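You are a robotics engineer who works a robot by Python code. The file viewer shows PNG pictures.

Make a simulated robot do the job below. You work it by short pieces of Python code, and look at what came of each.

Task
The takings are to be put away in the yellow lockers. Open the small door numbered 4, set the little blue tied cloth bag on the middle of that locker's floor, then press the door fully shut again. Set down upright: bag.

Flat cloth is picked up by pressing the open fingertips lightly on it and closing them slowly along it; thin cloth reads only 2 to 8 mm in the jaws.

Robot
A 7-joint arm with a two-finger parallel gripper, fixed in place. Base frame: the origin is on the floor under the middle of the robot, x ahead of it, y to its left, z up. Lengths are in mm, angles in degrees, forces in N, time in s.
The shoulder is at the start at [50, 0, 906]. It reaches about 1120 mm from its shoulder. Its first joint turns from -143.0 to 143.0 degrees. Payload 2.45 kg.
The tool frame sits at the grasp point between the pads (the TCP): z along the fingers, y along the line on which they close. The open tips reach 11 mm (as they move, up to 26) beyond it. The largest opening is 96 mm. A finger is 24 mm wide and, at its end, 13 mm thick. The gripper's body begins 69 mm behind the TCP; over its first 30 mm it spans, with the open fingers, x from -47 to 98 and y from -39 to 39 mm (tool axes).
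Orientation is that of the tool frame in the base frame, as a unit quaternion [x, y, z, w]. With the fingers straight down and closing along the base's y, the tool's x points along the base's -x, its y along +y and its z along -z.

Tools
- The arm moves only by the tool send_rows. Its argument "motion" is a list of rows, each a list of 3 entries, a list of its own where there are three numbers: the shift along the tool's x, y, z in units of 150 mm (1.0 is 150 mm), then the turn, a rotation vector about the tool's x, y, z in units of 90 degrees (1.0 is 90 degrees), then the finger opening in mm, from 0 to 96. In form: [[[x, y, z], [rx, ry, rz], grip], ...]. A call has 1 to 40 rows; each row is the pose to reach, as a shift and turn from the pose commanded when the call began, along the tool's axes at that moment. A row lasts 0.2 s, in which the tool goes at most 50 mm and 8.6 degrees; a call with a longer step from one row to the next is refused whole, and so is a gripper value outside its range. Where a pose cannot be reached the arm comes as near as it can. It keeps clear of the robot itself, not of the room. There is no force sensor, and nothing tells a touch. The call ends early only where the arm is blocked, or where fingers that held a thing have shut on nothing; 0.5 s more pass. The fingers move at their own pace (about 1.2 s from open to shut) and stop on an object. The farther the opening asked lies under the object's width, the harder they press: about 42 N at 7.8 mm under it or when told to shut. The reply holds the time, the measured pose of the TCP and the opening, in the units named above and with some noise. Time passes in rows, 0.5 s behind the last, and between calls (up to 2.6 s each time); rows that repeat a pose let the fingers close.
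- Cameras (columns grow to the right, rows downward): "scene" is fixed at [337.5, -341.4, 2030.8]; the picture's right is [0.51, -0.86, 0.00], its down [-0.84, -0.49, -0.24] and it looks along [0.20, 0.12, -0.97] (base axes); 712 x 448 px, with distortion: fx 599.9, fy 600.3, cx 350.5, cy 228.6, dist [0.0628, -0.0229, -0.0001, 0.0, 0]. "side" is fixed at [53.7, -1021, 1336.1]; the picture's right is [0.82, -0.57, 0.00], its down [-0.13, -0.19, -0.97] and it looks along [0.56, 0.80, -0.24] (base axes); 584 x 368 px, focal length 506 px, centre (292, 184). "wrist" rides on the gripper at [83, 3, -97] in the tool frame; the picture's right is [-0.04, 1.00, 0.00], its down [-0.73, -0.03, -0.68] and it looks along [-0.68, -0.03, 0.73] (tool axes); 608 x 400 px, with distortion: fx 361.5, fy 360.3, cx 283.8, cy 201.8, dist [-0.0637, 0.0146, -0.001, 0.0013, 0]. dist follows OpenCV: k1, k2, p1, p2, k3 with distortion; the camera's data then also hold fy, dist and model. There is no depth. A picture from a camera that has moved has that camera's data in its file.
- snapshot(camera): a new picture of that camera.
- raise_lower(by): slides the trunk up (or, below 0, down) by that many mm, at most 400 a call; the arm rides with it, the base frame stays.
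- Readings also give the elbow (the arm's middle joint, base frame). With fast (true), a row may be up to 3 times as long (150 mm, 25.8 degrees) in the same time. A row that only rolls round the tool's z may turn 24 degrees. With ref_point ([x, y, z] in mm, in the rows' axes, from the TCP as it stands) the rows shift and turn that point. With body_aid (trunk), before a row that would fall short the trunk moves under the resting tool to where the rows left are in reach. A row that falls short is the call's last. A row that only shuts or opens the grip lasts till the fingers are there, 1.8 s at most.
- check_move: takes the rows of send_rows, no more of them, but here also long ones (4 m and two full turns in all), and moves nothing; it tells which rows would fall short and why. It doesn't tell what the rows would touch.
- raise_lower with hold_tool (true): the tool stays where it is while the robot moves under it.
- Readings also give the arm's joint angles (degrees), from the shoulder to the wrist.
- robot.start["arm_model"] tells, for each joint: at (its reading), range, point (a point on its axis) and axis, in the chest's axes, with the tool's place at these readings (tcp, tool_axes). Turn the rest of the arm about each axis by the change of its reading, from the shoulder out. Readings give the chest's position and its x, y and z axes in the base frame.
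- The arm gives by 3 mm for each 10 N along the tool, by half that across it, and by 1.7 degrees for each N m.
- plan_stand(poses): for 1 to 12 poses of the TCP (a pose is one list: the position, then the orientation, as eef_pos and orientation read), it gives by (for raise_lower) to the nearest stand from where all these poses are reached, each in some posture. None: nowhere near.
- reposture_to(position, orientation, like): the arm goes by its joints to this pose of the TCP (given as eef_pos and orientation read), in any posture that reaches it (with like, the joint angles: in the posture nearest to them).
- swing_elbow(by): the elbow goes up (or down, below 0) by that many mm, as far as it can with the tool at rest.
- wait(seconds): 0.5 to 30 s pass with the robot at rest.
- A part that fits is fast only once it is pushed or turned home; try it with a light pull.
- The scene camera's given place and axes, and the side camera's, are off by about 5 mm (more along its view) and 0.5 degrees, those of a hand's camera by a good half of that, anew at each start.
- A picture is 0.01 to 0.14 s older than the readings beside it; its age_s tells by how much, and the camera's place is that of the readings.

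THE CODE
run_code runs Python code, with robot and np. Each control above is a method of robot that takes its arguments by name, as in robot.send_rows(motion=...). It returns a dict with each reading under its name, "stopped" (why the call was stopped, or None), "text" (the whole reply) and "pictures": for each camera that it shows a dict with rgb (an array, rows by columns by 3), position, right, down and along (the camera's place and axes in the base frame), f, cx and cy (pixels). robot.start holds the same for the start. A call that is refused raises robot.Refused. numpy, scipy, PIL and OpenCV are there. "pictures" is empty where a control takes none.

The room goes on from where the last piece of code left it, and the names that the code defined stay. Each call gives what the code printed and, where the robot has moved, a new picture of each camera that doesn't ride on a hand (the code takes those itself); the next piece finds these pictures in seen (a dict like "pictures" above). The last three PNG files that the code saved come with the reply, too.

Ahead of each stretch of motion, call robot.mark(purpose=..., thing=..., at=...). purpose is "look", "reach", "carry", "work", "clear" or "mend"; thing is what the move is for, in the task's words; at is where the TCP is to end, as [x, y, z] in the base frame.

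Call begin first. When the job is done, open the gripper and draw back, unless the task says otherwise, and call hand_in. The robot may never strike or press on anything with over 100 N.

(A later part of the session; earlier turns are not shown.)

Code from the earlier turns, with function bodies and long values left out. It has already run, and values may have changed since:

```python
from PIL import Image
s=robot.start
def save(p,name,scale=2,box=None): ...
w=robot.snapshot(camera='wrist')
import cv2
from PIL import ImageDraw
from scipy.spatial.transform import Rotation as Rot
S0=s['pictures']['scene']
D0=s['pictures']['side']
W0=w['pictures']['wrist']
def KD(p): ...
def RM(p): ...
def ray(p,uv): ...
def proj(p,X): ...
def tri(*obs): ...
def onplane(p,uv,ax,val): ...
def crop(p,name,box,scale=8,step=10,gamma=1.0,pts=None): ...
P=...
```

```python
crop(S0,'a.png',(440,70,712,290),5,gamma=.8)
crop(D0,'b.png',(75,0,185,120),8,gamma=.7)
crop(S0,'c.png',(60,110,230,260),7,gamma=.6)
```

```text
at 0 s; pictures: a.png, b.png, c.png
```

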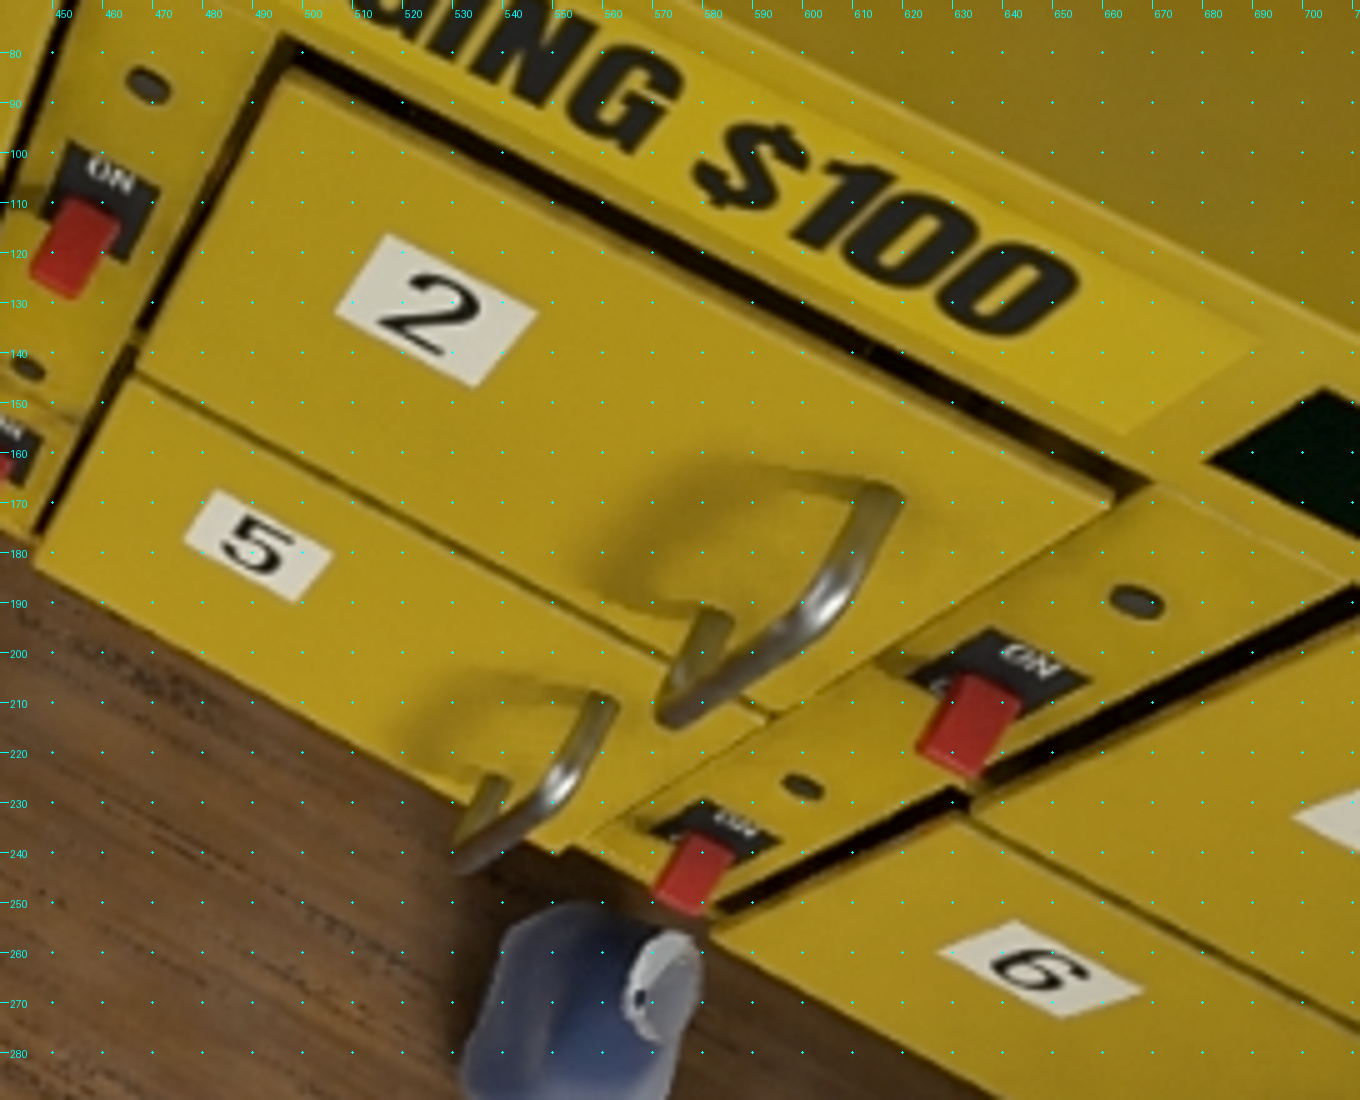

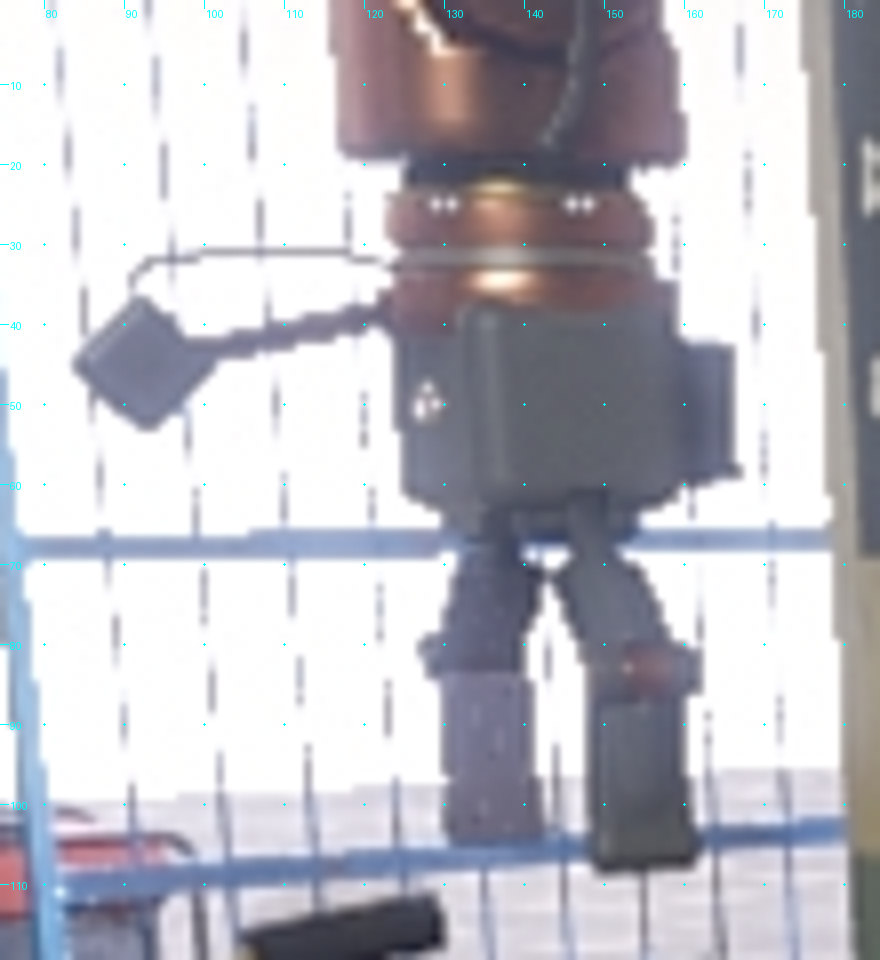

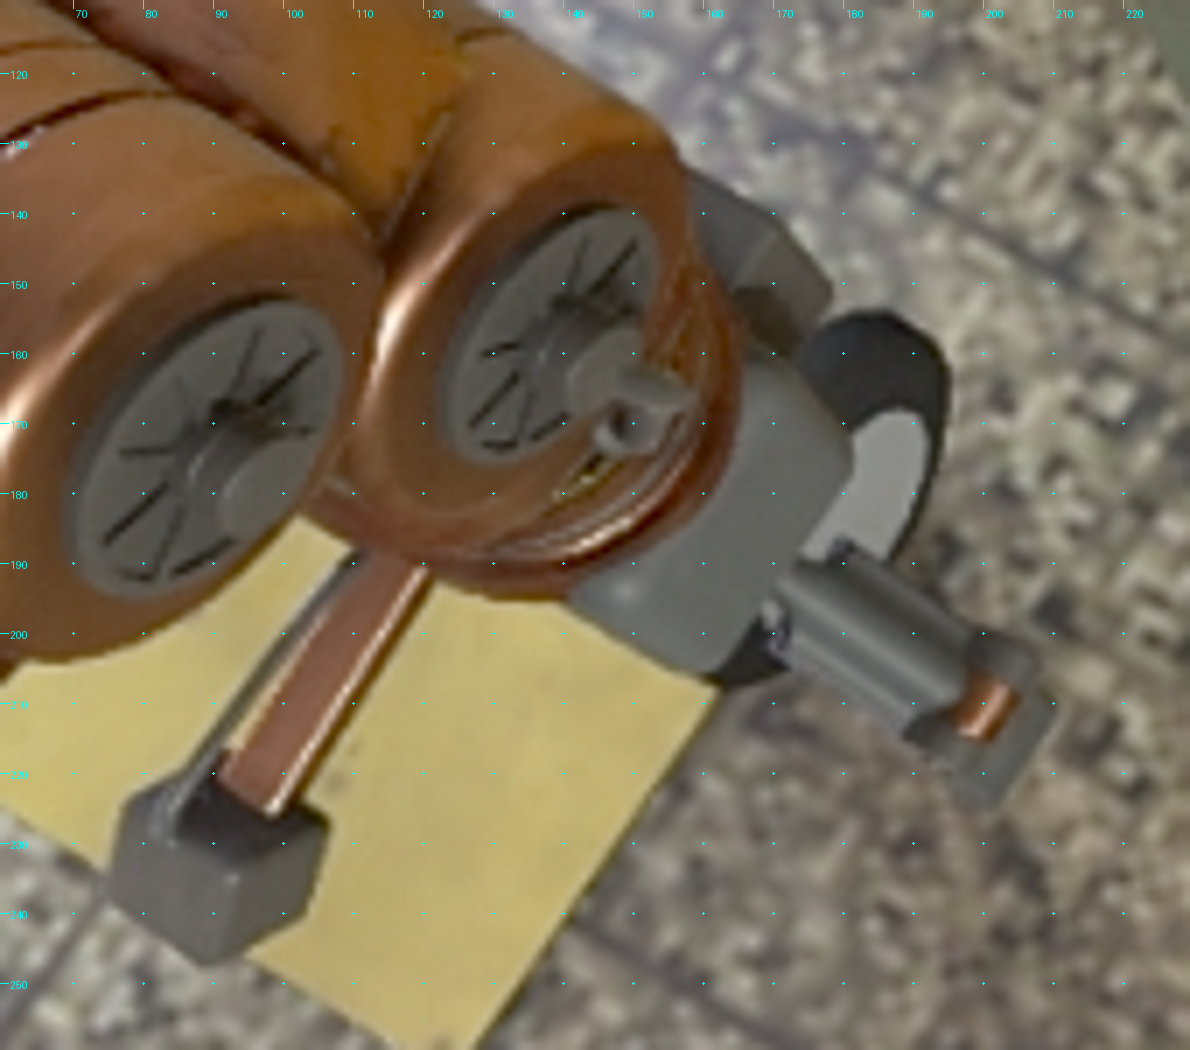

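```python
from scipy.optimize import least_squares
def toolR(r): return Rot.from_quat(r['orientation']).as_matrix()
W0['tR']=toolR(s);W0['kind']='w';S0['kind']='s';D0['kind']='d'
OBS={}
def add(k,*o): OBS.setdefault(k,[]).extend(o)
for k,(a,b) in P.items():
    if k not in('h top','h bot','sw tip'): add(k,(S0,a),(D0,b))
add('d4 BL',(W0,(255.3,239.4)));add('d4 TR',(W0,(56.3,369.3)));add('dot',(W0,(51.8,335.2)))
add('lab TL',(W0,(212.2,337.2)));add('lab TR',(W0,(175.7,337.3)));add('lab BR',(W0,(184.3,297.2)));add('lab BL',(W0,(217.9,296.9)))
add('ph FL',(S0,(348.2,214.3)),(D0,(270,267.8)),(W0,(162.5,129.3)))
add('ph FR',(S0,(408.6,248.7)),(D0,(308.5,291.7)),(W0,(72.3,133.7)))
add('ph BR',(S0,(424.5,222.3)),(D0,(333,283)),(W0,(88.8,166.2)))
add('ph BL',(S0,(364.2,188)),(D0,(293.5,261.6)),(W0,(172.5,163.8)))
add('cn',(S0,(246,196.5)),(D0,(199.7,251.8)),(W0,(298.5,73.5)))
add('m TL',(S0,(293.3,231.8)),(D0,(218.4,286)),(W0,(218,60)))
add('m TR',(S0,(344.3,262)),(D0,(247.5,308)),(W0,(131.8,64.5)))
add('m BR',(D0,(248,328)),(W0,(140.5,52.6)))
add('m BL',(D0,(219.3,304.5)),(W0,(221.5,47.8)))
add('2TL',(S0,(516.8,116.2)),(D0,(374.2,45.2)));add('2TR',(S0,(547.3,132.1)),(D0,(391.7,44.2)));add('2BR',(S0,(534.5,147.2)),(D0,(390.5,76.2)));add('2BL',(S0,(506.2,132)),(D0,(373.2,75.4)))
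add('5TL',(S0,(482.8,167.2)),(D0,(370.4,154.1)));add('5TR',(S0,(506.2,180.3)),(D0,(387.1,157.4)));add('5BR',(S0,(498.4,190.2)),(D0,(386,185.8)));add('5BL',(S0,(476,177.3)),(D0,(369.4,181.4)))
add('6TL',(S0,(642.3,253.5)),(D0,(500.5,181)));add('6TR',(S0,(668.5,267.5)),(D0,(528.1,186.7)));add('6BR',(S0,(652,273.3)),(D0,(524.5,222.9)));add('6BL',(S0,(626.7,259.8)),(D0,(497.4,215.4)))
add('dot1',(S0,(469.2,86.7)),(D0,(351.2,49)));add('dot2',(S0,(667,189.8)),(D0,(473,45.3)));add('dot5',(S0,(600,226.8)),(D0,(462.9,175.4)))
FIX=[(D0,(155.2,108),[405,-14.7-54,1243.2]),(D0,(136,104.5),[405,-14.7+49,1243.2])]
def adj(p,c):
    q=dict(p);i={'s':0,'d':6,'w':12}[p['kind']];t=c[i:i+3];r=np.radians(c[i+3:i+6])
    if p['kind']=='w': t=p['tR']@t;r=p['tR']@r
    M=Rot.from_rotvec(r).as_matrix()
    q['position']=np.array(p['position'])+t
    for k in('right','down','along'):q[k]=M@np.array(p[k])
    return q
DOORPTS=['d4 BL','d4 BR','d4 TR','d4 TL','lab TL','lab TR','lab BR','lab BL']+[a+b for a in '256' for b in('TL','TR','BR','BL')]
def BA(verbose=True):
    keys=list(OBS);X0=np.array([tri(*OBS[k])[0] for k in keys]);ix={k:i for i,k in enumerate(keys)}
    sig=np.array([4,4,6,.35,.35,.35]+[5,5,4,.35,.35,.35]+[2,2,2,.2,.2,.2])
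    def f(x):
        c=x[:18];X=x[20:].reshape(-1,3);r=[c/sig];cache={}
        def A(p):
            if id(p) not in cache: cache[id(p)]=adj(p,c)
            return cache[id(p)]
        for k,Xi in zip(keys,X):
            for p,uv in OBS[k]: r.append((proj(A(p),Xi)[0]-uv)/.5)
        for p,uv,Xi in FIX: r.append((proj(A(p),Xi)[0]-uv)/1.)
        r.append(np.array([(X[ix[k],0]-x[18]-x[19]*(X[ix[k],1]+160)/1000)/.7 for k in DOORPTS]))
        for grp in(['lab TL','lab TR','5TL','5TR','6TL','6TR'],['lab BL','lab BR','5BL','5BR','6BL','6BR'],['ph FL','ph FR','ph BR','ph BL']):
            z=X[[ix[k] for k in grp],2];r.append((z-z.mean())/.4)
        return np.concatenate(r)
    o=least_squares(f,np.r_[np.zeros(18),697,0,X0.ravel()],loss='soft_l1',x_scale='jac')
    if verbose: print('cost',o.cost,len(o.fun),o.x[:20].round(2))
    return o.x[:18],dict(zip(keys,o.x[20:].reshape(-1,3).round(1)))
C,X=BA()
for k in X:print(k,X[k])
Sa,Da,Wa=adj(S0,C),adj(D0,C),adj(W0,C)
for k in('h top','h bot','sw tip'):print(k,tri((Sa,P[k][0]),(Da,P[k][1])))
print('bag top',tri((Sa,(572.7,266.7)),(Da,(457.3,269.3))))
print('bag neck',tri((Sa,(567.4,269)),(Da,(456,285))))
```

```text
cost 18.357439588505606 226 [-1.1600e+00 -8.8000e-01  3.4500e+00 -3.1000e-01  5.5000e-01 -5.0000e-02
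  4.4100e+00  2.2600e+00 -6.0600e+00  8.0000e-02  2.9000e-01 -3.4000e-01
  1.0100e+00  1.9000e-01 -1.0200e+00  9.0000e-02  1.0000e-02 -2.0000e-02
  6.9424e+02  3.4400e+00]
d4 BL [ 694.7  -64.8 1022.6]
d4 BR [ 694.4 -270.  1023.3]
d4 TR [ 695.7 -268.5 1202.1]
d4 TL [ 695.1  -65.7 1203. ]
lab TL [ 694.2 -103.8 1165.1]
lab TR [ 694.3 -144.9 1165.1]
lab BR [ 694.  -145.  1114.2]
lab BL [ 693.8 -104.2 1114.3]
h top base [ 692.7 -234.4 1163.9]
h bot base [ 691.7 -234.5 1061.6]
dot [ 701.1 -296.2 1159.8]
ph FL [ 582.  -192.3  912.1]
ph FR [ 582.  -326.2  912.1]
ph BR [ 641.8 -326.   912.1]
ph BL [ 642.7 -192.7  912.1]
cn [5.134e+02 3.000e-01 9.022e+02]
m TL [ 506.2 -108.3  861.1]
m TR [ 506.  -229.4  860.9]
m BR [ 505.6 -230.3  817.7]
m BL [ 505.  -108.9  818.1]
2TL [ 693.3 -364.6 1355. ]
2TR [ 693.2 -405.2 1355.4]
2BR [ 693.5 -405.2 1303.8]
2BL [ 693.5 -364.5 1304.4]
5TL [ 693.4 -364.3 1165.1]
5TR [ 693.3 -404.7 1165.1]
5BR [ 693.2 -405.2 1114.3]
5BL [ 693.5 -364.1 1114.3]
6TL [ 692.6 -624.4 1165.1]
6TR [ 692.6 -664.9 1165. ]
6BR [ 692.5 -665.8 1114.4]
6BL [ 692.6 -624.7 1114.4]
dot1 [ 700.9 -296.8 1350.2]
dot2 [ 700.5 -557.1 1350.1]
dot5 [ 700.5 -556.7 1159.6]
h top (array([ 659.1, -234.4, 1163.5]), [array([-0.2,  0.1]), array([ 0.2, -0. ])])
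h bot (array([ 661. , -233.3, 1060.4]), [array([-0.5,  0.3]), array([ 0.4, -0.1])])
sw tip (array([ 678.8, -296. , 1083.6]), [array([-0.2,  0.1]), array([ 0.2, -0. ])])
bag top (array([ 671.5, -580.7, 1022.5]), [array([-0.1,  0. ]), array([ 0.1, -0. ])])
bag neck (array([ 671.6, -580.6,  996.8]), [array([-0.2,  0. ]), array([ 0.2, -0.1])])
at 0 s; pictures: none, as the robot has not moved
```

```python
print('locker rear',onplane(Wa,(269.5,322),2,1022.6),onplane(Wa,(259.5,243),2,1022.6))
print('bag base',onplane(Da,(455,353.5),2,902),onplane(Da,(452,338),2,902))
for uv in[(532,284),(540,257),(555,250),(555,301),(570,294),(575,280)]: print(uv,onplane(Sa,uv,2,925),onplane(Sa,uv,2,975))
def Rh(yaw,pitch=0,roll=0):
    # fingers along yaw, pitched down by pitch; roll 0 = camera on top
    B=np.array([[0,0,1],[0,-1,0],[1,0,0.]])
    return Rot.from_euler('z',yaw,degrees=True).as_matrix()@Rot.from_euler('y',pitch,degrees=True).as_matrix()@B@Rot.from_euler('z',roll,degrees=True).as_matrix()
def Q(R): return Rot.from_matrix(R).as_quat().tolist()
for yaw in(10,0,-10,-20,-30,-43):
    for pitch in (0,15,30):
        r=robot.plan_stand(poses=[[665,-580,960]+Q(Rh(yaw,pitch))])
        print(yaw,pitch,r['text'])
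```

```text
locker rear [ 922.2  -60.4 1022.6] [ 702.6  -59.4 1022.6]
bag base [ 646.3 -606.   902. ] [ 678.6 -575.5  902. ]
(532, 284) [ 636.9 -554.   925. ] [ 623.3 -544.5  975. ]
(540, 257) [ 689.8 -544.1  925. ] [ 673.8 -535.   975. ]
(555, 250) [ 715.8 -562.   925. ] [ 698.7 -552.1  975. ]
(555, 301) [ 630.1 -603.8  925. ] [ 616.8 -592.   975. ]
(570, 294) [ 655.6 -621.6  925. ] [ 641.2 -609.   975. ]
(575, 280) [ 683.6 -618.2  925. ] [ 667.9 -605.7  975. ]
10 0 by: 0.0
10 15 by: 0.0
10 30 by: 0.0
0 0 by: 0.0
0 15 by: 0.0
0 30 by: 0.0
-10 0 by: 0.0
-10 15 by: 0.0
-10 30 by: 0.0
-20 0 by: 0.0
-20 15 by: 0.0
-20 30 by: 0.0
-30 0 by: 0.0
-30 15 by: 0.0
-30 30 by: 0.0
-43 0 by: 0.0
-43 15 by: 0.0
-43 30 by: 0.0
at 0 s; pictures: scene, side
```

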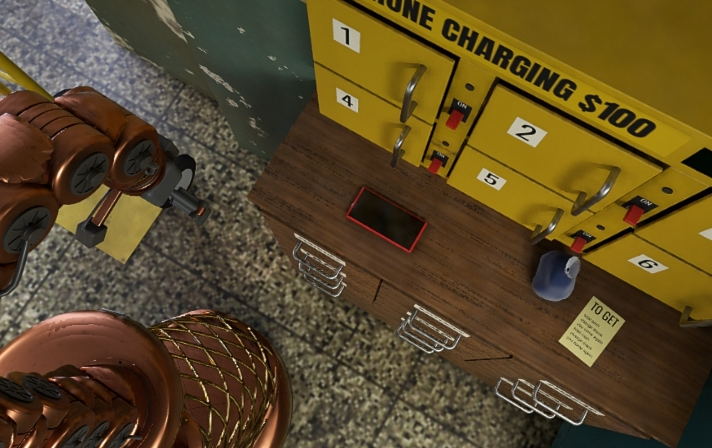

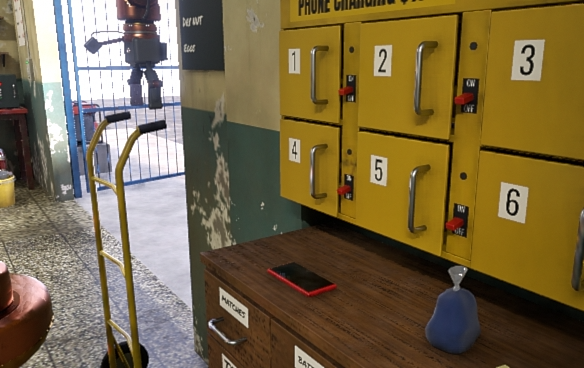

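```python
def Rx(a):return Rot.from_euler('x',a,degrees=True).as_matrix()
def Ry(a):return Rot.from_euler('y',a,degrees=True).as_matrix()
def Rz(a):return Rot.from_euler('z',a,degrees=True).as_matrix()
def FK(q,chest=(0.5,.3,990.2)):
    p=np.array(chest)+[50,0,0.1];R=Rz(-q[0]);pts=[p.copy()];L=69.7
    for f,a,n in((Ry,q[1],3),(Rx,q[2],2),(Ry,q[3],4)):
        M=f(a)
        for i in range(n): R=R@M;p=p+R[:,2]*L;pts.append(p.copy())
    R=R@Rz(q[4]);p=p+R[:,2]*61.8;pts.append(p.copy());M=Ry(q[5])
    for l in(L,L,211.6): R=R@M;p=p+R[:,2]*l;pts.append(p.copy())
    R=R@Rz(q[6]);return p,R,np.array(pts)
print(FK(s['arm_model']['at'])[:2])
print('truck',onplane(Sa,(125,262),2,0),onplane(Sa,(160,208),2,0),onplane(Sa,(58,222),2,0))
cmd={'p':np.array(s['eef_pos'],float),'R':toolR(s)}
def rows(poses):
    out=[]
    for p,R,g in poses:
        d=cmd['R'].T@(np.array(p,float)-cmd['p'])/150
        r=np.degrees(Rot.from_matrix(cmd['R'].T@R).as_rotvec())/90
        out.append([d.tolist(),r.tolist(),float(g)])
    return out
HINGE=np.array([697.5,-67.]);BAR=np.array([659.5,-234.4])
def barat(th): return np.r_[HINGE+Rz(-th)[:2,:2]@(BAR-HINGE),1112.]
def doorpose(th,rel,g,off=5):
    R=Rh(-th+rel);return (barat(th)-off*R[:,2],R,g)
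def first(sign,n=8,yaw=-10):
    pe=barat(0)-85*Rh(yaw)[:,2]
    return [(cmd['p']+(pe-cmd['p'])*t,Rh(yaw*t,90*(1-t),sign*180*(1-t)),50) for t in np.linspace(0,1,n+1)[1:]]
for sign in(1,-1):
    L=first(sign)+[doorpose(th,-10+40*th/92,10) for th in(0,15,30,45,60,75,92)]
    L+=[([495,30,1112],Rh(-60),30),([445,0,1112],Rh(-55),30),([440,-90,1100],Rh(-45),50),([470,-300,1040],Rh(-30),50),([540,-580,957],Rh(0),50),([665,-580,957],Rh(0),50),([580,-570,980],Rh(0),50),([570,-350,1070],Rh(0),50),([600,-170,1095],Rh(0),50),([805,-167,1088],Rh(0),50),([600,-167,1090],Rh(0),50),([440,-140,1112],Rh(-20),50),([440,0,1112],Rh(-50),50),([520,0,1112],Rh(-60),50)]
    r=robot.check_move(motion=rows(L));print(sign,len(L),r['text'],[k for k in r])
```

```text
(array([ 405.11265742,  -14.81479496, 1254.07962876]), array([[-9.99999983e-01,  6.79957301e-05,  1.73483377e-04],
       [ 6.80083895e-05,  9.99999995e-01,  7.29669044e-05],
       [-1.73478414e-04,  7.29787015e-05, -9.99999982e-01]]))
truck [250.4 499.7   0. ] [467.4 506.6   0. ] [249.9 776.5   0. ]
1 29 would fall short: row 7, 8, 9, 10, 11, 12, 13, 14, 15, 16, 17, 18, 19, 20, 24, 26, 27, 28, 29 (row 7: joint 4 at its end (1 is at the shoulder); short by 37.0 mm and 27.0 degrees; another posture of the arm reaches the last pose; with body_aid the robot looks for a place from which the rows are in reach) ['stopped', 'text', 'would fall short', 'pictures']
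-1 29 would fall short: row 6, 7, 8, 9, 10, 11, 12, 13, 14, 15, 18, 19, 20, 21, 22, 23, 24, 25, 26, 27, 28 (row 6: joint 4 at its end (1 is at the shoulder); short by 4.0 mm and 2.0 degrees; another posture of the arm reaches the last pose; with body_aid the robot looks for a place from which the rows are in reach) ['stopped', 'text', 'would fall short', 'pictures']
at 0 s; pictures: scene, side
```

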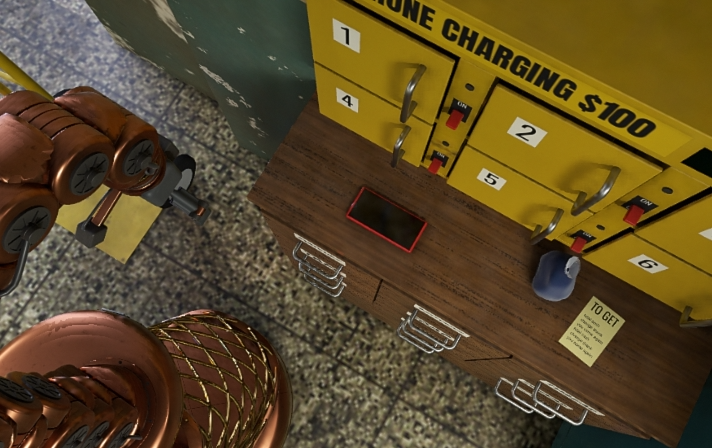

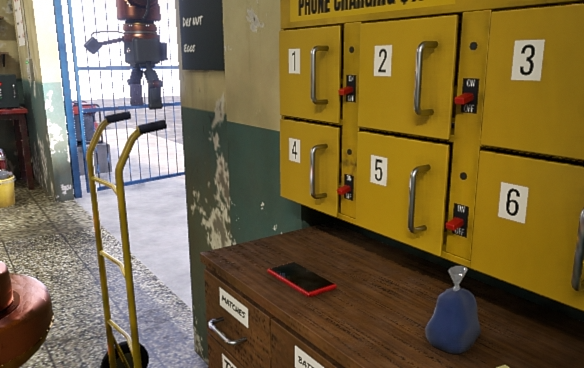

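```python
import math,time
def Rx(a):
    c,s_=math.cos(math.radians(a)),math.sin(math.radians(a));return np.array([[1,0,0],[0,c,-s_],[0,s_,c]])
def Ry(a):
    c,s_=math.cos(math.radians(a)),math.sin(math.radians(a));return np.array([[c,0,s_],[0,1,0],[-s_,0,c]])
def Rz(a):
    c,s_=math.cos(math.radians(a)),math.sin(math.radians(a));return np.array([[c,-s_,0],[s_,c,0],[0,0,1]])
LIM=np.array(s['arm_model']['range']);MID=LIM.mean(1);HALF=(LIM[:,1]-LIM[:,0])/2
MUL=np.array([1,3,2,4,1,3,1.])
def perr(q,p,R,cz):
    a,B,_=FK(q,(.5,.3,cz));return np.r_[a-p,200*(B-R).ravel()]
def IK(p,R,cz,q0,wm=3,wq=0.0):
    f=lambda q:np.r_[perr(q,np.array(p),R,cz),wm*((q-MID)/HALF)**3,wq*(q-q0)*MUL]
    o=least_squares(f,np.clip(q0,LIM[:,0]+.01,LIM[:,1]-.01),bounds=(LIM[:,0],LIM[:,1]),x_scale=1/MUL,max_nfev=60)
    return o.x,np.linalg.norm(perr(o.x,np.array(p),R,cz))
KEY={'pre':(barat(0)-85*Rh(-10)[:,2],Rh(-10)),'d0':doorpose(0,-10,0)[:2],'d45':doorpose(45,10,0)[:2],'d92':doorpose(92,30,0)[:2],'round':([440,-60,1112],Rh(-50)),'prebag':([560,-580,957],Rh(0)),'bag':([665,-580,957],Rh(0)),'prelock':([620,-170,1095],Rh(0)),'lock':([805,-167,1088],Rh(0))}
rng=np.random.default_rng(0);t0=time.time()
for cz in(990,840,700,590,480):
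    print('chest',cz)
    for k,(p,R) in KEY.items():
        sol=[]
        for i in range(10):
            q,e=IK(p,R,cz,MID+HALF*rng.uniform(-.8,.8,7))
            if e<1.5 and not any(np.abs(q-x).max()<8 for x in sol): sol.append(q)
        sol.sort(key=lambda q:np.abs((q-MID)/HALF).max())
        print('  ',k,[(q.round().astype(int).tolist(),round(float(np.abs((q-MID)/HALF).max()),2)) for q in sol[:4]])
    if time.time()-t0>50:break
```

```text
chest 990
   pre []
   d0 [([27, 8, 26, 34, -37, -18, 149], 0.89), ([28, 8, 22, 34, 145, 19, -25], 0.9), ([31, 7, -22, 35, -1, -27, -139], 0.93)]
   d45 []
   d92 [([-29, 9, -19, 31, -56, 23, -35], 0.78), ([-30, 9, -18, 31, 122, -24, 146], 0.85)]
   round []
   prebag [([62, 24, 7, 17, 99, 26, 40], 0.66), ([53, 24, 14, 16, 91, 26, 42], 0.66), ([51, 24, 16, 16, -90, -26, -137], 0.8), ([84, 24, -12, 16, -64, -25, -138], 0.81)]
   bag [([48, 27, 10, 11, 101, 23, 51], 0.66), ([46, 27, 11, 11, -80, -23, -128], 0.74), ([73, 27, -9, 11, -66, -21, -130], 0.76)]
   prelock [([34, 8, 19, 37, 133, 20, -21], 1.0), ([34, 8, 23, 37, -49, -19, 153], 1.0)]
   lock [([35, 13, -23, 26, -3, -21, -144], 0.84), ([3, 13, 22, 25, 138, 15, -6], 0.84), ([1, 13, 25, 25, -44, -15, 172], 1.0)]
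chest 840
   pre [([34, -1, 7, 35, 147, 15, 10], 0.92), ([36, -2, -18, 35, -26, -22, -129], 0.94)]
   d0 [([38, 2, -21, 31, -20, -20, -125], 0.77), ([17, 2, 27, 30, -18, -10, 141], 0.82), ([27, 3, 6, 31, 152, 14, 9], 0.92)]
   d45 [([-3, -3, -11, 37, -131, 15, -13], 0.98), ([-3, -2, -29, 37, 36, -9, -153], 0.99), ([-1, -4, 12, 37, 39, -23, 135], 1.0)]
   d92 [([-24, 4, -19, 28, -55, 24, -60], 0.67), ([-27, 4, -15, 28, 118, -26, 122], 0.72)]
   round [([-42, -3, -13, 37, 106, -23, 134], 0.99), ([-42, -3, -15, 37, -71, 22, -47], 0.99)]
   prebag [([52, 19, 15, 16, 83, 24, 57], 0.6), ([56, 19, 12, 16, -93, -24, -125], 0.72), ([71, 19, -1, 17, -77, -25, -126], 0.73), ([-129, -19, -16, -16, 82, -24, -123], 0.95)]
   bag [([44, 22, 13, 11, 90, 22, 66], 0.56), ([30, 23, 22, 8, -99, -23, -106], 0.62), ([48, 22, 10, 11, -87, -22, -115], 0.67), ([71, 22, -8, 12, -70, -21, -116], 0.67)]
   prelock [([28, 1, 14, 34, 138, 14, 3], 0.87), ([24, 1, 29, 33, -34, -9, 151], 0.88), ([34, 0, -18, 34, -28, -24, -129], 0.9)]
   lock [([38, 9, -20, 23, -21, -15, -129], 0.75), ([-11, 8, 29, 20, -48, -6, 172], 1.0)]
chest 700
   pre [([14, -4, 24, 28, 31, -4, 103], 0.66), ([48, -4, -16, 29, -50, -17, -103], 0.7), ([34, -3, 1, 29, 122, 9, 52], 0.75)]
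   d0 [([4, 0, 23, 24, 34, -3, 100], 0.64), ([0, -1, 26, 23, -135, 4, -97], 0.82)]
   d45 [([19, -6, -26, 29, -37, -2, -95], 0.72), ([9, -5, -14, 30, -106, 6, -46], 0.74), ([-9, -5, 11, 31, 59, -19, 106], 0.76), ([20, -6, -27, 29, 127, 2, 104], 0.77)]
   d92 [([-14, 2, -19, 22, -53, 26, -85], 0.66), ([-22, 2, -13, 23, 115, -28, 99], 0.71)]
   round [([-27, -6, -18, 30, -60, 20, -80], 0.75), ([-31, -6, -13, 31, 111, -23, 103], 0.76)]
   prebag [([51, 16, 14, 13, 77, 23, 77], 0.59), ([42, 16, 20, 11, 68, 23, 80], 0.6), ([66, 16, 3, 14, -88, -23, -106], 0.62), ([45, 16, 18, 12, -109, -23, -101], 0.67)]
   bag [([69, 20, -6, 8, -83, -20, -92], 0.54), ([49, 20, 8, 7, 83, 21, 88], 0.54), ([58, 20, 2, 8, -90, -20, -94], 0.55), ([-103, -21, 11, -6, 99, -19, -89], 0.9)]
   prelock [([43, -2, -16, 28, -49, -19, -106], 0.67), ([36, -1, -6, 28, -57, -15, -117], 0.68), ([22, -1, 10, 28, 117, 7, 40], 0.71), ([7, -3, 27, 27, 23, -2, 105], 0.74)]
   lock [([-3, 8, 17, 17, 81, 3, 69], 0.49), ([41, 8, -16, 17, -54, -10, -98], 0.57), ([13, 9, 5, 18, -73, -6, -117], 0.68), ([-38, 4, 33, 10, 153, -4, -38], 0.93)]
chest 590
   pre [([54, -3, -12, 22, -76, -15, -77], 0.47), ([34, -2, 0, 22, 77, 8, 104], 0.61), ([-9, -5, 23, 21, -81, 8, -150], 0.87)]
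   d0 [([54, 1, -14, 18, -79, -12, -69], 0.48), ([66, 0, -20, 17, -67, -15, -65], 0.54), ([35, 2, -3, 19, 77, 8, 111], 0.65), ([124, 11, -32, -14, -122, -15, 24], 0.88)]
   d45 [([-16, -5, 8, 24, 79, -18, 81], 0.52), ([4, -4, -3, 24, -74, 10, -101], 0.59), ([45, -7, -25, 22, -109, -8, -20], 0.68)]
   d92 [([-4, 2, -18, 16, -51, 28, -106], 0.71), ([-19, 3, -11, 17, 112, -30, 78], 0.76), ([79, -17, -30, 12, -121, -23, 32], 0.82), ([-97, 19, 29, -13, 64, -23, 28], 0.84)]
   round [([-15, -6, -15, 24, -55, 21, -103], 0.6), ([-26, -5, -9, 25, 110, -25, 82], 0.67), ([87, -23, -32, 24, 104, 25, 164], 0.98)]
   prebag [([73, 16, -2, 9, -89, -23, -84], 0.59), ([53, 16, 11, 8, 73, 24, 98], 0.61), ([58, 16, 7, 8, -102, -24, -83], 0.62), ([-87, -17, 15, -5, 102, -22, -77], 0.78)]
   bag []
   prelock [([24, 0, 4, 22, 74, 8, 99], 0.57), ([-15, -4, 25, 19, 112, -7, 13], 0.71)]
   lock [([49, 10, -15, 8, -104, -10, -43], 0.63), ([30, 10, -6, 10, 64, 9, 130], 0.76), ([-16, 10, 18, 7, 7, 10, 143], 0.83)]
chest 480
   pre [([72, -1, -12, 13, -91, -18, -44], 0.55), ([112, 11, -20, -12, -110, -20, 17], 0.81), ([-91, 3, 17, -13, 108, -21, -44], 0.84), ([103, 13, -20, -13, 60, 22, -161], 0.94)]
   d0 [([74, 5, -15, 5, -107, -16, -21], 0.65), ([48, 6, -7, 8, 50, 15, 155], 0.9), ([-33, 5, 19, 0, 150, -18, -22], 0.91), ([-104, -13, 16, 8, -135, 21, -172], 1.0)]
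   d45 [([-33, -2, 10, 16, 85, -21, 52], 0.54), ([82, -8, -20, 13, -102, -17, -11], 0.62), ([-18, -1, 5, 16, -77, 18, -129], 0.75), ([-94, 9, 20, -14, 82, -17, -12], 0.87)]
   d92 [([-70, 13, 13, -4, 60, -28, 32], 0.73), ([100, -9, -16, -1, 46, 30, -137], 0.8), ([-16, 7, -9, 7, -74, 32, -129], 0.82), ([-22, 7, -6, 7, 100, -32, 52], 0.82)]
   round [([-25, -2, -6, 17, 108, -27, 60], 0.7), ([-9, -3, -10, 16, -54, 24, -124], 0.72), ([82, -15, -18, 15, -120, -21, 3], 0.73), ([103, -17, -13, 17, 77, 24, 172], 1.0)]
   prebag []
   bag []
   prelock [([-60, -7, 23, 10, 96, -16, 3], 0.63), ([49, 2, -7, 13, 75, 16, 132], 0.77), ([-76, 5, 22, -12, -44, 24, 135], 0.8), ([-95, 2, 18, -12, 115, -21, -47], 0.81)]
   lock []
at 0 s; pictures: none, as the robot has not moved
```

```python
from scipy.interpolate import CubicSpline,PchipInterpolator
def spline(W,v=36,w=6.5,ease=True,nmin=2):
    """W rows: x,y,z,yaw,pitch,roll,grip -> smooth list of the same, step-limited"""
    W=np.array(W,float)
    def cost(A):
        Rs=Rot.from_matrix([Rh(*a[3:6]) for a in A])
        return np.maximum(np.linalg.norm(np.diff(A[:,:3],axis=0),axis=1)/v,np.degrees((Rs[:-1].inv()*Rs[1:]).magnitude())/w)+1e-6
    u=np.r_[0,np.cumsum(cost(W))];f=PchipInterpolator(u,W)
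    uu=np.linspace(0,u[-1],300);c=np.r_[0,np.cumsum(cost(f(uu)))]
    e0,e1=(ease if isinstance(ease,tuple) else (ease,ease))
    n=nmin
    while True:
        i=np.arange(n)+.5;sp=np.ones(n)
        if e0: sp=np.minimum(sp,(i+.25)/2.5)
        if e1: sp=np.minimum(sp,(n-i)/3)
        if sp.sum()>=c[-1]:break
        n+=1
    return f(np.interp(np.cumsum(sp)/sp.sum()*c[-1],c,uu))
def PS(A): return [(a[:3],Rh(*a[3:6]),a[6]) for a in np.array(A,float)]
def track(poses,q,cz):
    out=[];q=np.array(q,float)
    for p,R,g in poses:
        for it in range(8):
            e=perr(q,np.array(p),R,cz)
            if np.linalg.norm(e)<.3:break
            J=np.array([(perr(q+1e-3*d,np.array(p),R,cz)-e)/1e-3 for d in np.eye(7)]).T/MUL
            q=np.clip(q-np.linalg.solve(J.T@J+.05*np.eye(7),J.T@e)/MUL,LIM[:,0],LIM[:,1])
        out.append(np.r_[q,np.linalg.norm(perr(q,np.array(p),R,cz))])
    return np.array(out)
def dW(th,rel,g,off=5):
    p,R,_=doorpose(th,rel,g,off);return [*p,-th+rel,0,0,g]
for cz in(640,670,700,730):
  for sign in(1,-1):
    segs=[[[405,-15,1254-990+cz,0,90,sign*180,96],dW(0,-10,40,85)],
      [dW(0,-10,40,85),dW(0,-10,40)],[dW(th,-10+40*th/92,5) for th in np.linspace(0,92,7)],
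      [dW(92,30,30),dW(92,30,30,55),[445,-10,1105,-55,0,0,40],[440,-100,1090,-45,0,0,60],[470,-380,1010,-20,0,0,96],[540,-580,960,0,0,0,96]],
      [[540,-580,960,0,0,0,96],[665,-580,957,0,0,0,96]],
      [[665,-580,957,0,0,0,96],[585,-560,985,0,0,0,96],[570,-350,1070,0,0,0,0],[610,-170,1095,0,0,0,0]],
      [[610,-170,1095,0,0,0,0],[805,-167,1088,0,0,0,0]],
      [[805,-167,1088,0,0,0,0],[600,-167,1090,0,0,0,0],[440,-130,1112,-20,0,0,0],[445,-10,1112,-50,0,0,0],[530,-20,1112,-60,0,0,0]]]
    q=s['arm_model']['at'];print(cz,sign)
    for sg in segs:
        o=track(PS(spline(sg)),q,cz);st=np.abs(np.diff(np.vstack([q,o[:,:7]]),axis=0)*MUL).max();q=o[-1,:7]
        print('   ',len(o),q.round().astype(int),'marg %.2f err %.1f step %.0f'%(np.abs((o[:,:7]-MID)/HALF).max(),o[:,7].max(),st))
```

```text
640 1
    33 [  11   -4   18   25  -79    2 -136] marg 0.92 err 0.2 step 6
    5 [  -2    0   21   20  -76    3 -146] marg 0.85 err 0.2 step 6
    11 [   7    0  -26   17  -31   24 -105] marg 0.77 err 0.3 step 32
    23 [ 78  15  -5  12 -81 -24 -96] marg 0.86 err 0.2 step 14
    6 [ 67  21  -4   3 -94 -20 -76] marg 0.61 err 0.3 step 10
    17 [ 49  -3 -15  25 -60 -18 -93] marg 0.59 err 0.1 step 11
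    8 [ 49   8 -18  13 -76  -9 -70] marg 0.55 err 0.2 step 10
    21 [  41   -9  -36   14 -160  -21   54] marg 1.00 err 48.1 step 30
640 -1
    35 [18 -3 13 25 62  1 92] marg 0.92 err 0.2 step 5
    5 [15  1 11 21 64  2 95] marg 0.55 err 0.2 step 5
    11 [-23   2 -10  20 109 -29  89] marg 0.75 err 0.3 step 12
    23 [26 17 28  4 56 27 99] marg 1.00 err 8.7 step 22
    6 [ 40  23  13   0  73  23 109] marg 0.75 err 0.2 step 8
    17 [  7  -3  20  24  -2   1 142] marg 0.95 err 0.3 step 14
    8 [-19   8  22  11   5   6 136] marg 0.83 err 0.3 step 11
    21 [ 95 -24 -36  19 106  27 172] marg 1.00 err 130.1 step 34
670 1
    33 [  26   -3    8   27  -68   -5 -130] marg 0.92 err 0.3 step 12
    5 [  20    1    8   23  -69   -4 -127] marg 0.75 err 0.3 step 5
    11 [  19   -4  -34   17   -8   22 -110] marg 0.94 err 0.3 step 15
    23 [  71   15    1   14  -87  -24 -102] marg 1.00 err 3.1 step 16
    6 [ 64  20  -2   6 -90 -20 -86] marg 0.61 err 0.3 step 8
    17 [  38   -2   -7   27  -63  -15 -108] marg 0.63 err 0.1 step 10
    8 [ 35   8 -10  16 -70  -9 -92] marg 0.63 err 0.3 step 9
    21 [-10   1 -19  21 -51  25 -91] marg 0.85 err 0.2 step 30
670 -1
    35 [12 -4 21 26 55 -3 84] marg 0.92 err 0.3 step 9
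    5 [ 5  0 19 22 57 -1 85] marg 0.59 err 0.2 step 5
    11 [-40   2   1  23  89 -34  97] marg 0.87 err 0.3 step 13
    23 [26 16 29  5 55 26 93] marg 1.00 err 23.3 step 20
    6 [ 35  22  17   2  73  23 102] marg 0.78 err 0.1 step 7
    17 [  8  -3  23  26  12   0 124] marg 0.94 err 0.1 step 12
    8 [-16   7  22  13  15   4 124] marg 0.72 err 0.3 step 10
    21 [ 87 -24 -36  20 114  27 172] marg 1.00 err 316.0 step 46
700 1
    33 [  32   -3    4   29  -57   -8 -133] marg 0.92 err 0.2 step 15
    5 [  27    1    2   25  -55   -7 -132] marg 0.78 err 0.3 step 5
    11 [  16   -4  -36   18   -6   21 -107] marg 1.00 err 7.6 step 16
    23 [  95   15  -17   13  -63  -25 -102] marg 1.00 err 6.3 step 17
    6 [ 78  21 -12   6 -81 -19 -89] marg 0.67 err 0.2 step 8
    17 [ 53  -4 -28  28 -36 -24 -91] marg 0.77 err 0.1 step 9
    8 [ 61   6 -27  14 -45 -11 -83] marg 0.80 err 0.3 step 11
    21 [  25   -7  -36   17 -164  -20   63] marg 1.00 err 84.6 step 54
700 -1
    35 [10 -5 28 27 45 -5 81] marg 0.92 err 0.2 step 11
    5 [ 0 -1 26 23 46 -4 82] marg 0.77 err 0.2 step 6
    11 [-51   1  11  24  73 -38 101] marg 0.98 err 0.2 step 14
    23 [27 16 30  7 55 25 87] marg 1.00 err 64.8 step 20
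    6 [32 22 19  3 74 23 96] marg 0.80 err 0.3 step 6
    17 [  9  -3  27  27  20  -2 108] marg 0.94 err 0.1 step 11
    8 [-18   7  25  14  22   2 111] marg 0.74 err 0.3 step 10
    21 [-21   2 -14  24 116 -27  99] marg 0.92 err 0.2 step 23
730 1
    33 [  35   -3    0   30  -50  -11 -136] marg 0.92 err 0.2 step 15
    5 [  31    1   -1   27  -46  -10 -135] marg 0.79 err 0.3 step 5
    11 [   8   -2  -36   20  -12   21 -100] marg 1.00 err 22.9 step 16
    23 [ 103   16  -23   12  -55  -25 -104] marg 1.00 err 98.7 step 17
    6 [ 82  21 -15   6 -76 -19 -93] marg 0.72 err 0.3 step 7
    17 [ 52  -5 -36  30 -23 -26 -86] marg 1.00 err 0.2 step 10
    8 [ 67   4 -32  14 -32 -12 -85] marg 1.00 err 0.2 step 12
    21 [-12   1 -23  24 -46  23 -83] marg 1.00 err 11.7 step 33
730 -1
    35 [12 -5 33 29 36 -7 80] marg 0.92 err 0.2 step 11
    5 [-2 -2 31 24 36 -6 82] marg 0.92 err 0.3 step 6
    11 [-51   1  12  26  72 -39 106] marg 1.00 err 9.4 step 15
    23 [27 16 30  8 56 25 82] marg 1.00 err 113.4 step 33
    6 [31 22 20  5 74 23 91] marg 0.82 err 0.2 step 5
    17 [ 9 -3 32 28 23 -4 95] marg 0.97 err 0.1 step 10
    8 [-23   6  30  14  24   1 101] marg 0.89 err 0.1 step 11
    21 [-49   1  11  26  73 -38 107] marg 1.00 err 2.5 step 26
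at 0 s; pictures: none, as the robot has not moved
```

```python
robot.mark(purpose='reach',thing='handle of the small door numbered 4',at=[655,-234,1112])
r=robot.raise_lower(by=-330);print(r['text'])
cmd={'p':np.array(r['eef_pos'],float),'R':toolR(r)}
def wsnap():
    x=robot.snapshot(camera='wrist');p=x['pictures']['wrist'];p['kind']='w'
    p['tR']=RM(p).T@RM(W0)@W0['tR'];return p
W1=wsnap();save(W1,'a.png')
for sign in(1,-1):
    A=spline([[*cmd['p'],0,90,sign*180,96],dW(0,-10,40,85)],v=200,w=25,ease=False)
    L=PS(A)+[doorpose(th,-10+40*th/92,10) for th in(0,15,30,45,60,75,92)]
    L+=[([495,30,1112],Rh(-60),30),([445,0,1112],Rh(-55),30),([440,-90,1100],Rh(-45),50),([470,-300,1040],Rh(-30),50),([540,-580,957],Rh(0),50),([665,-580,957],Rh(0),50),([580,-570,980],Rh(0),50),([570,-350,1070],Rh(0),50),([600,-170,1095],Rh(0),50),([805,-167,1088],Rh(0),50),([600,-167,1090],Rh(0),50),([440,-140,1112],Rh(-20),50),([440,0,1112],Rh(-50),50),([520,0,1112],Rh(-60),50)]
    x=robot.check_move(motion=rows(L));print(sign,len(A),len(L),x['text'])
```

```text
time_s: 4.4
eef_pos: [404.2, -16.2, 923.7]
orientation: [0.0, 1.0, 0.001, 0.001]
finger_gap: 95.9
joint angles: [2.1, 0.2, 0.2, 17.7, -0.4, 36.1, -2.3]
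elbow: [171.0, -7.9, 1175.3]
trunk travel left (down, up): [-236.0, 404.0]
chest position: [0.2, 0.3, 661.4]
chest axes: [[1.0, 0.0, 0.0], [0.0, 1.0, -0.0001], [0.0, 0.0001, 1.0]]
1 8 29 would fall short: row 19, 20, 27, 28, 29 (row 19: the arm would meet the robot's body; short by 185.0 mm and 16.0 degrees; another posture of the arm reaches the last pose; with body_aid the robot looks for a place from which the rows are in reach)
-1 9 30 would fall short: row 9, 20, 21, 28, 29 (row 9: joint 6 at its end (1 is at the shoulder); short by 28.0 mm and 254.0 degrees; another posture of the arm reaches the last pose; with body_aid the robot looks for a place from which the rows are in reach)
at 4 s; pictures: scene, side, a.png
```

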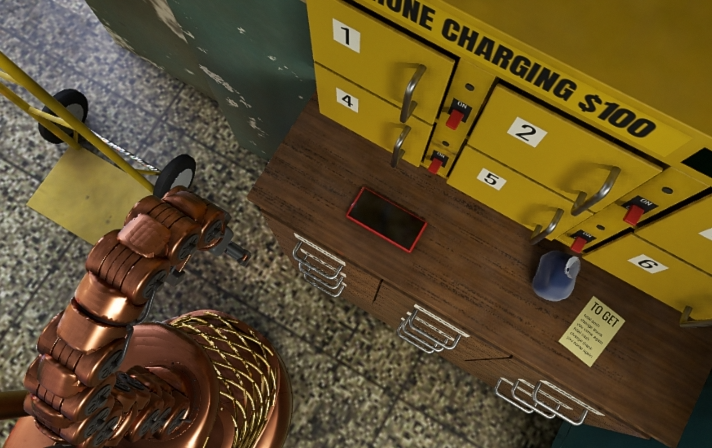

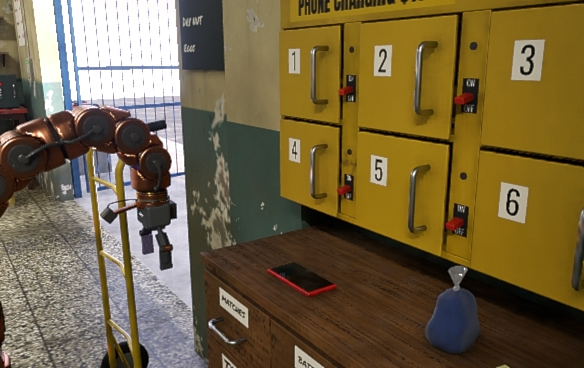

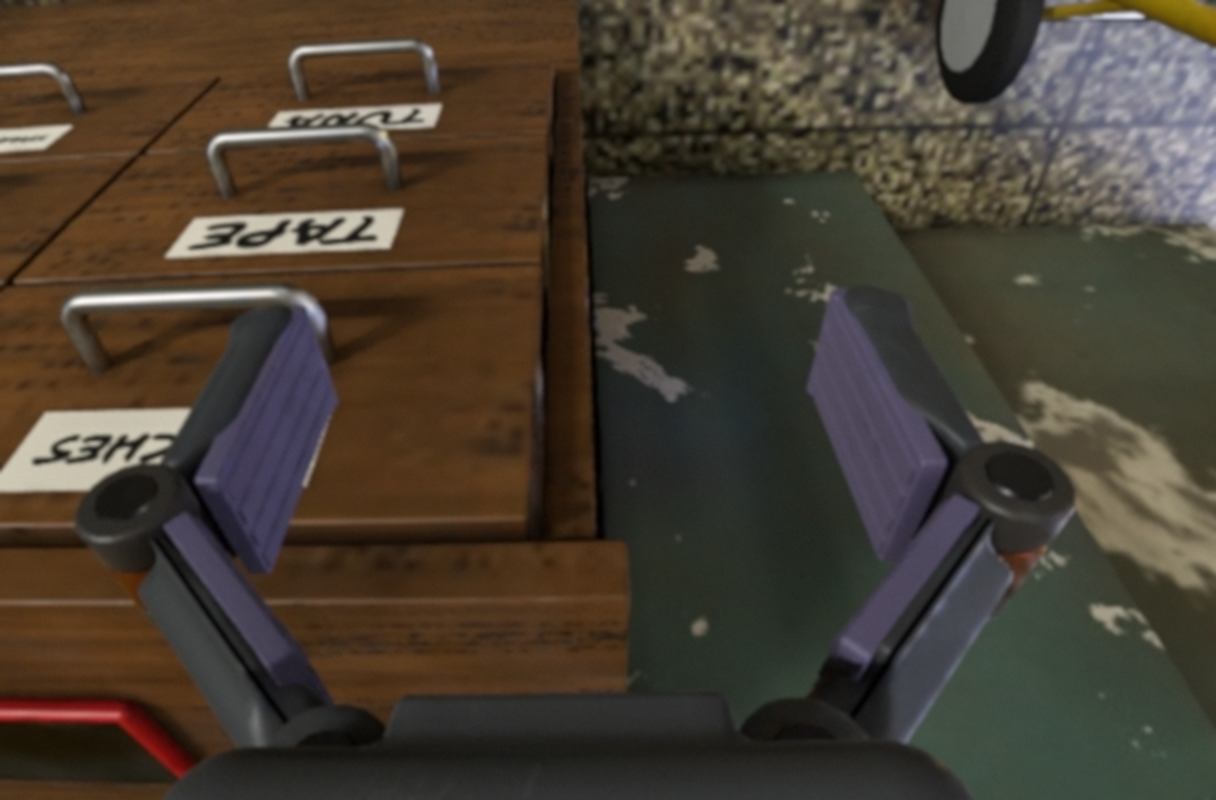

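```python
def rows(poses):
    out=[];prev=np.zeros(3)
    for p,R,g in poses:
        d=cmd['R'].T@(np.array(p,float)-cmd['p'])/150
        r=np.degrees(Rot.from_matrix(cmd['R'].T@R).as_rotvec());n=np.linalg.norm(r)
        if n>90:
            r2=r*(n-360)/n
            if np.linalg.norm(r2-prev)<np.linalg.norm(r-prev):r=r2
        prev=r;out.append([d.tolist(),(r/90).tolist(),float(np.clip(g,0,96))])
    return out
for sign in(1,-1):
    A=spline([[*cmd['p'],0,90,sign*180,96],dW(0,-10,40,85)],v=200,w=25,ease=False)
    L=PS(A)+[doorpose(th,-10+40*th/92,10) for th in(0,15,30,45,60,75,92)]
    L+=[([495,30,1112],Rh(-60),30),([445,0,1112],Rh(-55),30),([440,-90,1100],Rh(-45),50),([470,-300,1040],Rh(-30),50),([540,-580,957],Rh(0),50),([665,-580,957],Rh(0),50),([580,-570,980],Rh(0),50),([570,-350,1070],Rh(0),50),([600,-170,1095],Rh(0),50),([805,-167,1088],Rh(0),50),([600,-167,1090],Rh(0),50),([440,-140,1112],Rh(-20),50),([440,0,1112],Rh(-50),50),([520,0,1112],Rh(-60),50)]
    try:
        x=robot.check_move(motion=rows(L));print(sign,len(A),len(L),x['text'])
    except robot.Refused as e: print(e)
S1=dict(seen['scene'],kind='s');D1=dict(seen['side'],kind='d')
print('truck wheels',onplane(adj(S1,C),(175,178),2,100),onplane(adj(S1,C),(62,115),2,100))
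for y in(400,450,500,550):print(onplane(Da,(165,124),1,y),onplane(Da,(118,175),1,y))
```

```text
1 8 29 would fall short: row 19, 20, 21, 22, 23, 24, 25, 27, 28, 29 (row 19: the arm would meet the robot's body; short by 185.0 mm and 16.0 degrees; another posture of the arm reaches the last pose; with body_aid the robot looks for a place from which the rows are in reach)
-1 9 30 would fall short: row 20, 21, 22, 23, 24, 25, 26, 28, 29, 30 (row 20: the arm would meet the robot's body; short by 209.0 mm and 20.0 degrees; another posture of the arm reaches the last pose; with body_aid the robot looks for a place from which the rows are in reach)
truck wheels [572.3 481.  100. ] [564.2 933.9 100. ]
[ 605.   400.  1152.2] [ 457.8  400.  1019.4]
[ 624.3  450.  1145.9] [ 471.9  450.  1008.4]
[ 643.6  500.  1139.6] [486.  500.  997.5]
[ 662.9  550.  1133.4] [500.  550.  986.5]
at 4 s; pictures: scene, side
```

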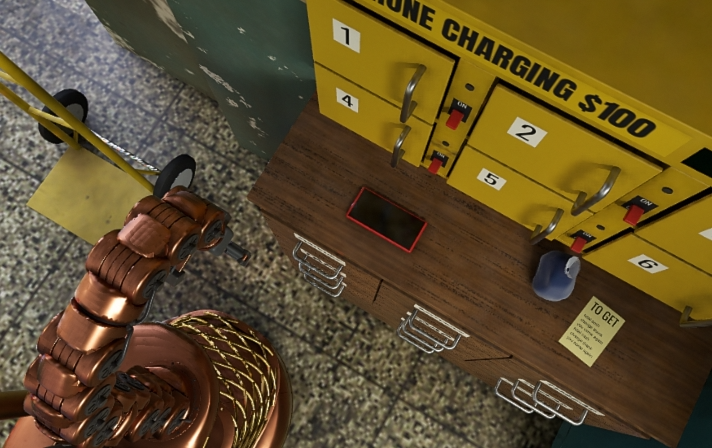

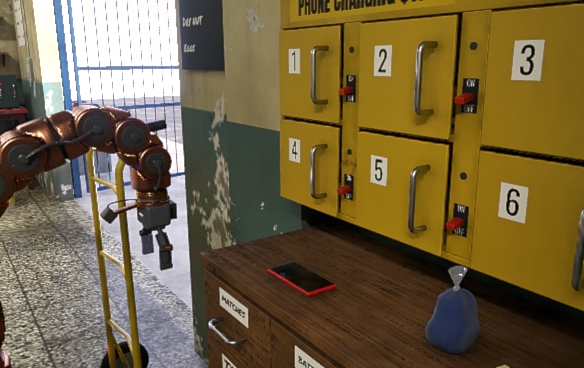

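```python
def chk(L,tag=''):
    try:
        x=robot.check_move(motion=rows(L));print(tag,len(L),x['text'])
    except robot.Refused as e: print(tag,e)
for sign in(1,-1):
  for pit,dz in((0,0),(0,40),(15,20),(25,30)):
    A=spline([[*cmd['p'],0,90,sign*180,96],dW(0,-10,40,85)],v=200,w=25,ease=False)
    L=PS(A)+[doorpose(th,-10+40*th/92,10) for th in(0,15,30,45,60,75,92)]
    L+=PS([[495,30,1112,-60,0,0,30],[448,0,1112+dz/2,-52,pit/2,0,30],[448,-90,1112+dz,-38,pit,0,50],[540,-290,1100+dz,-20,pit,0,50],[560,-460,1030,-10,pit/2,0,50],[550,-580,957,0,0,0,50],[665,-580,957,0,0,0,50],[585,-570,985,0,0,0,50],[580,-350,1090,0,0,0,50],[610,-170,1100,0,0,0,50],[805,-167,1088,0,0,0,50],[620,-167,1095,0,0,0,50],[450,-130,1112+dz,-25,pit,0,50],[448,0,1112+dz/2,-50,pit/2,0,50],[520,0,1112,-60,0,0,50]])
    chk(L,(sign,pit,dz))
```

```text
(1, 0, 0) 30 would fall short: row 19, 20, 21, 22, 23, 24, 25, 26, 28, 29 (row 19: the arm would meet the robot's body; short by 184.0 mm and 19.0 degrees; another posture of the arm reaches the last pose; with body_aid the robot looks for a place from which the rows are in reach)
(1, 0, 40) 30 would fall short: row 19, 20, 21, 22, 23, 24, 25, 26, 28, 29 (row 19: the arm would meet the robot's body; short by 127.0 mm and 12.0 degrees; another posture of the arm reaches the last pose; with body_aid the robot looks for a place from which the rows are in reach)
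(1, 15, 20) 30 would fall short: row 20, 21, 22, 23, 24, 25, 26 (row 20: joint 3, 7 at its end (1 is at the shoulder); short by 100.0 mm and 8.0 degrees; another posture of the arm reaches the last pose; with body_aid the robot looks for a place from which the rows are in reach)
(1, 25, 30) 30 would fall short: row 20, 21, 22, 23, 24, 25, 26, 27, 28 (row 20: joint 2, 7 at its end (1 is at the shoulder); short by 76.0 mm and 7.0 degrees; another posture of the arm reaches the last pose; with body_aid the robot looks for a place from which the rows are in reach)
(-1, 0, 0) 31 would fall short: row 20, 21, 22, 23, 24, 25, 26, 29, 30, 31 (row 20: the arm would meet the robot's body; short by 209.0 mm and 24.0 degrees; another posture of the arm reaches the last pose; with body_aid the robot looks for a place from which the rows are in reach)
(-1, 0, 40) 31 would fall short: row 20, 21, 22, 23, 24, 25, 26, 29, 30, 31 (row 20: the arm would meet the robot's body; short by 130.0 mm and 13.0 degrees; another posture of the arm reaches the last pose; with body_aid the robot looks for a place from which the rows are in reach)
(-1, 15, 20) 31 would fall short: row 22, 23, 24, 25, 29, 30, 31 (row 22: joint 3, 5 at its end (1 is at the shoulder); short by 121.0 mm and 15.0 degrees; another posture of the arm reaches the last pose; with body_aid the robot looks for a place from which the rows are in reach)
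(-1, 25, 30) 31 would fall short: row 25, 26, 27, 28, 29, 30, 31 (row 25: joint 2, 3 at its end (1 is at the shoulder); short by 109.0 mm and 0.0 degrees; another posture of the arm reaches the last pose; with body_aid the robot looks for a place from which the rows are in reach)
at 4 s; pictures: scene, side
```

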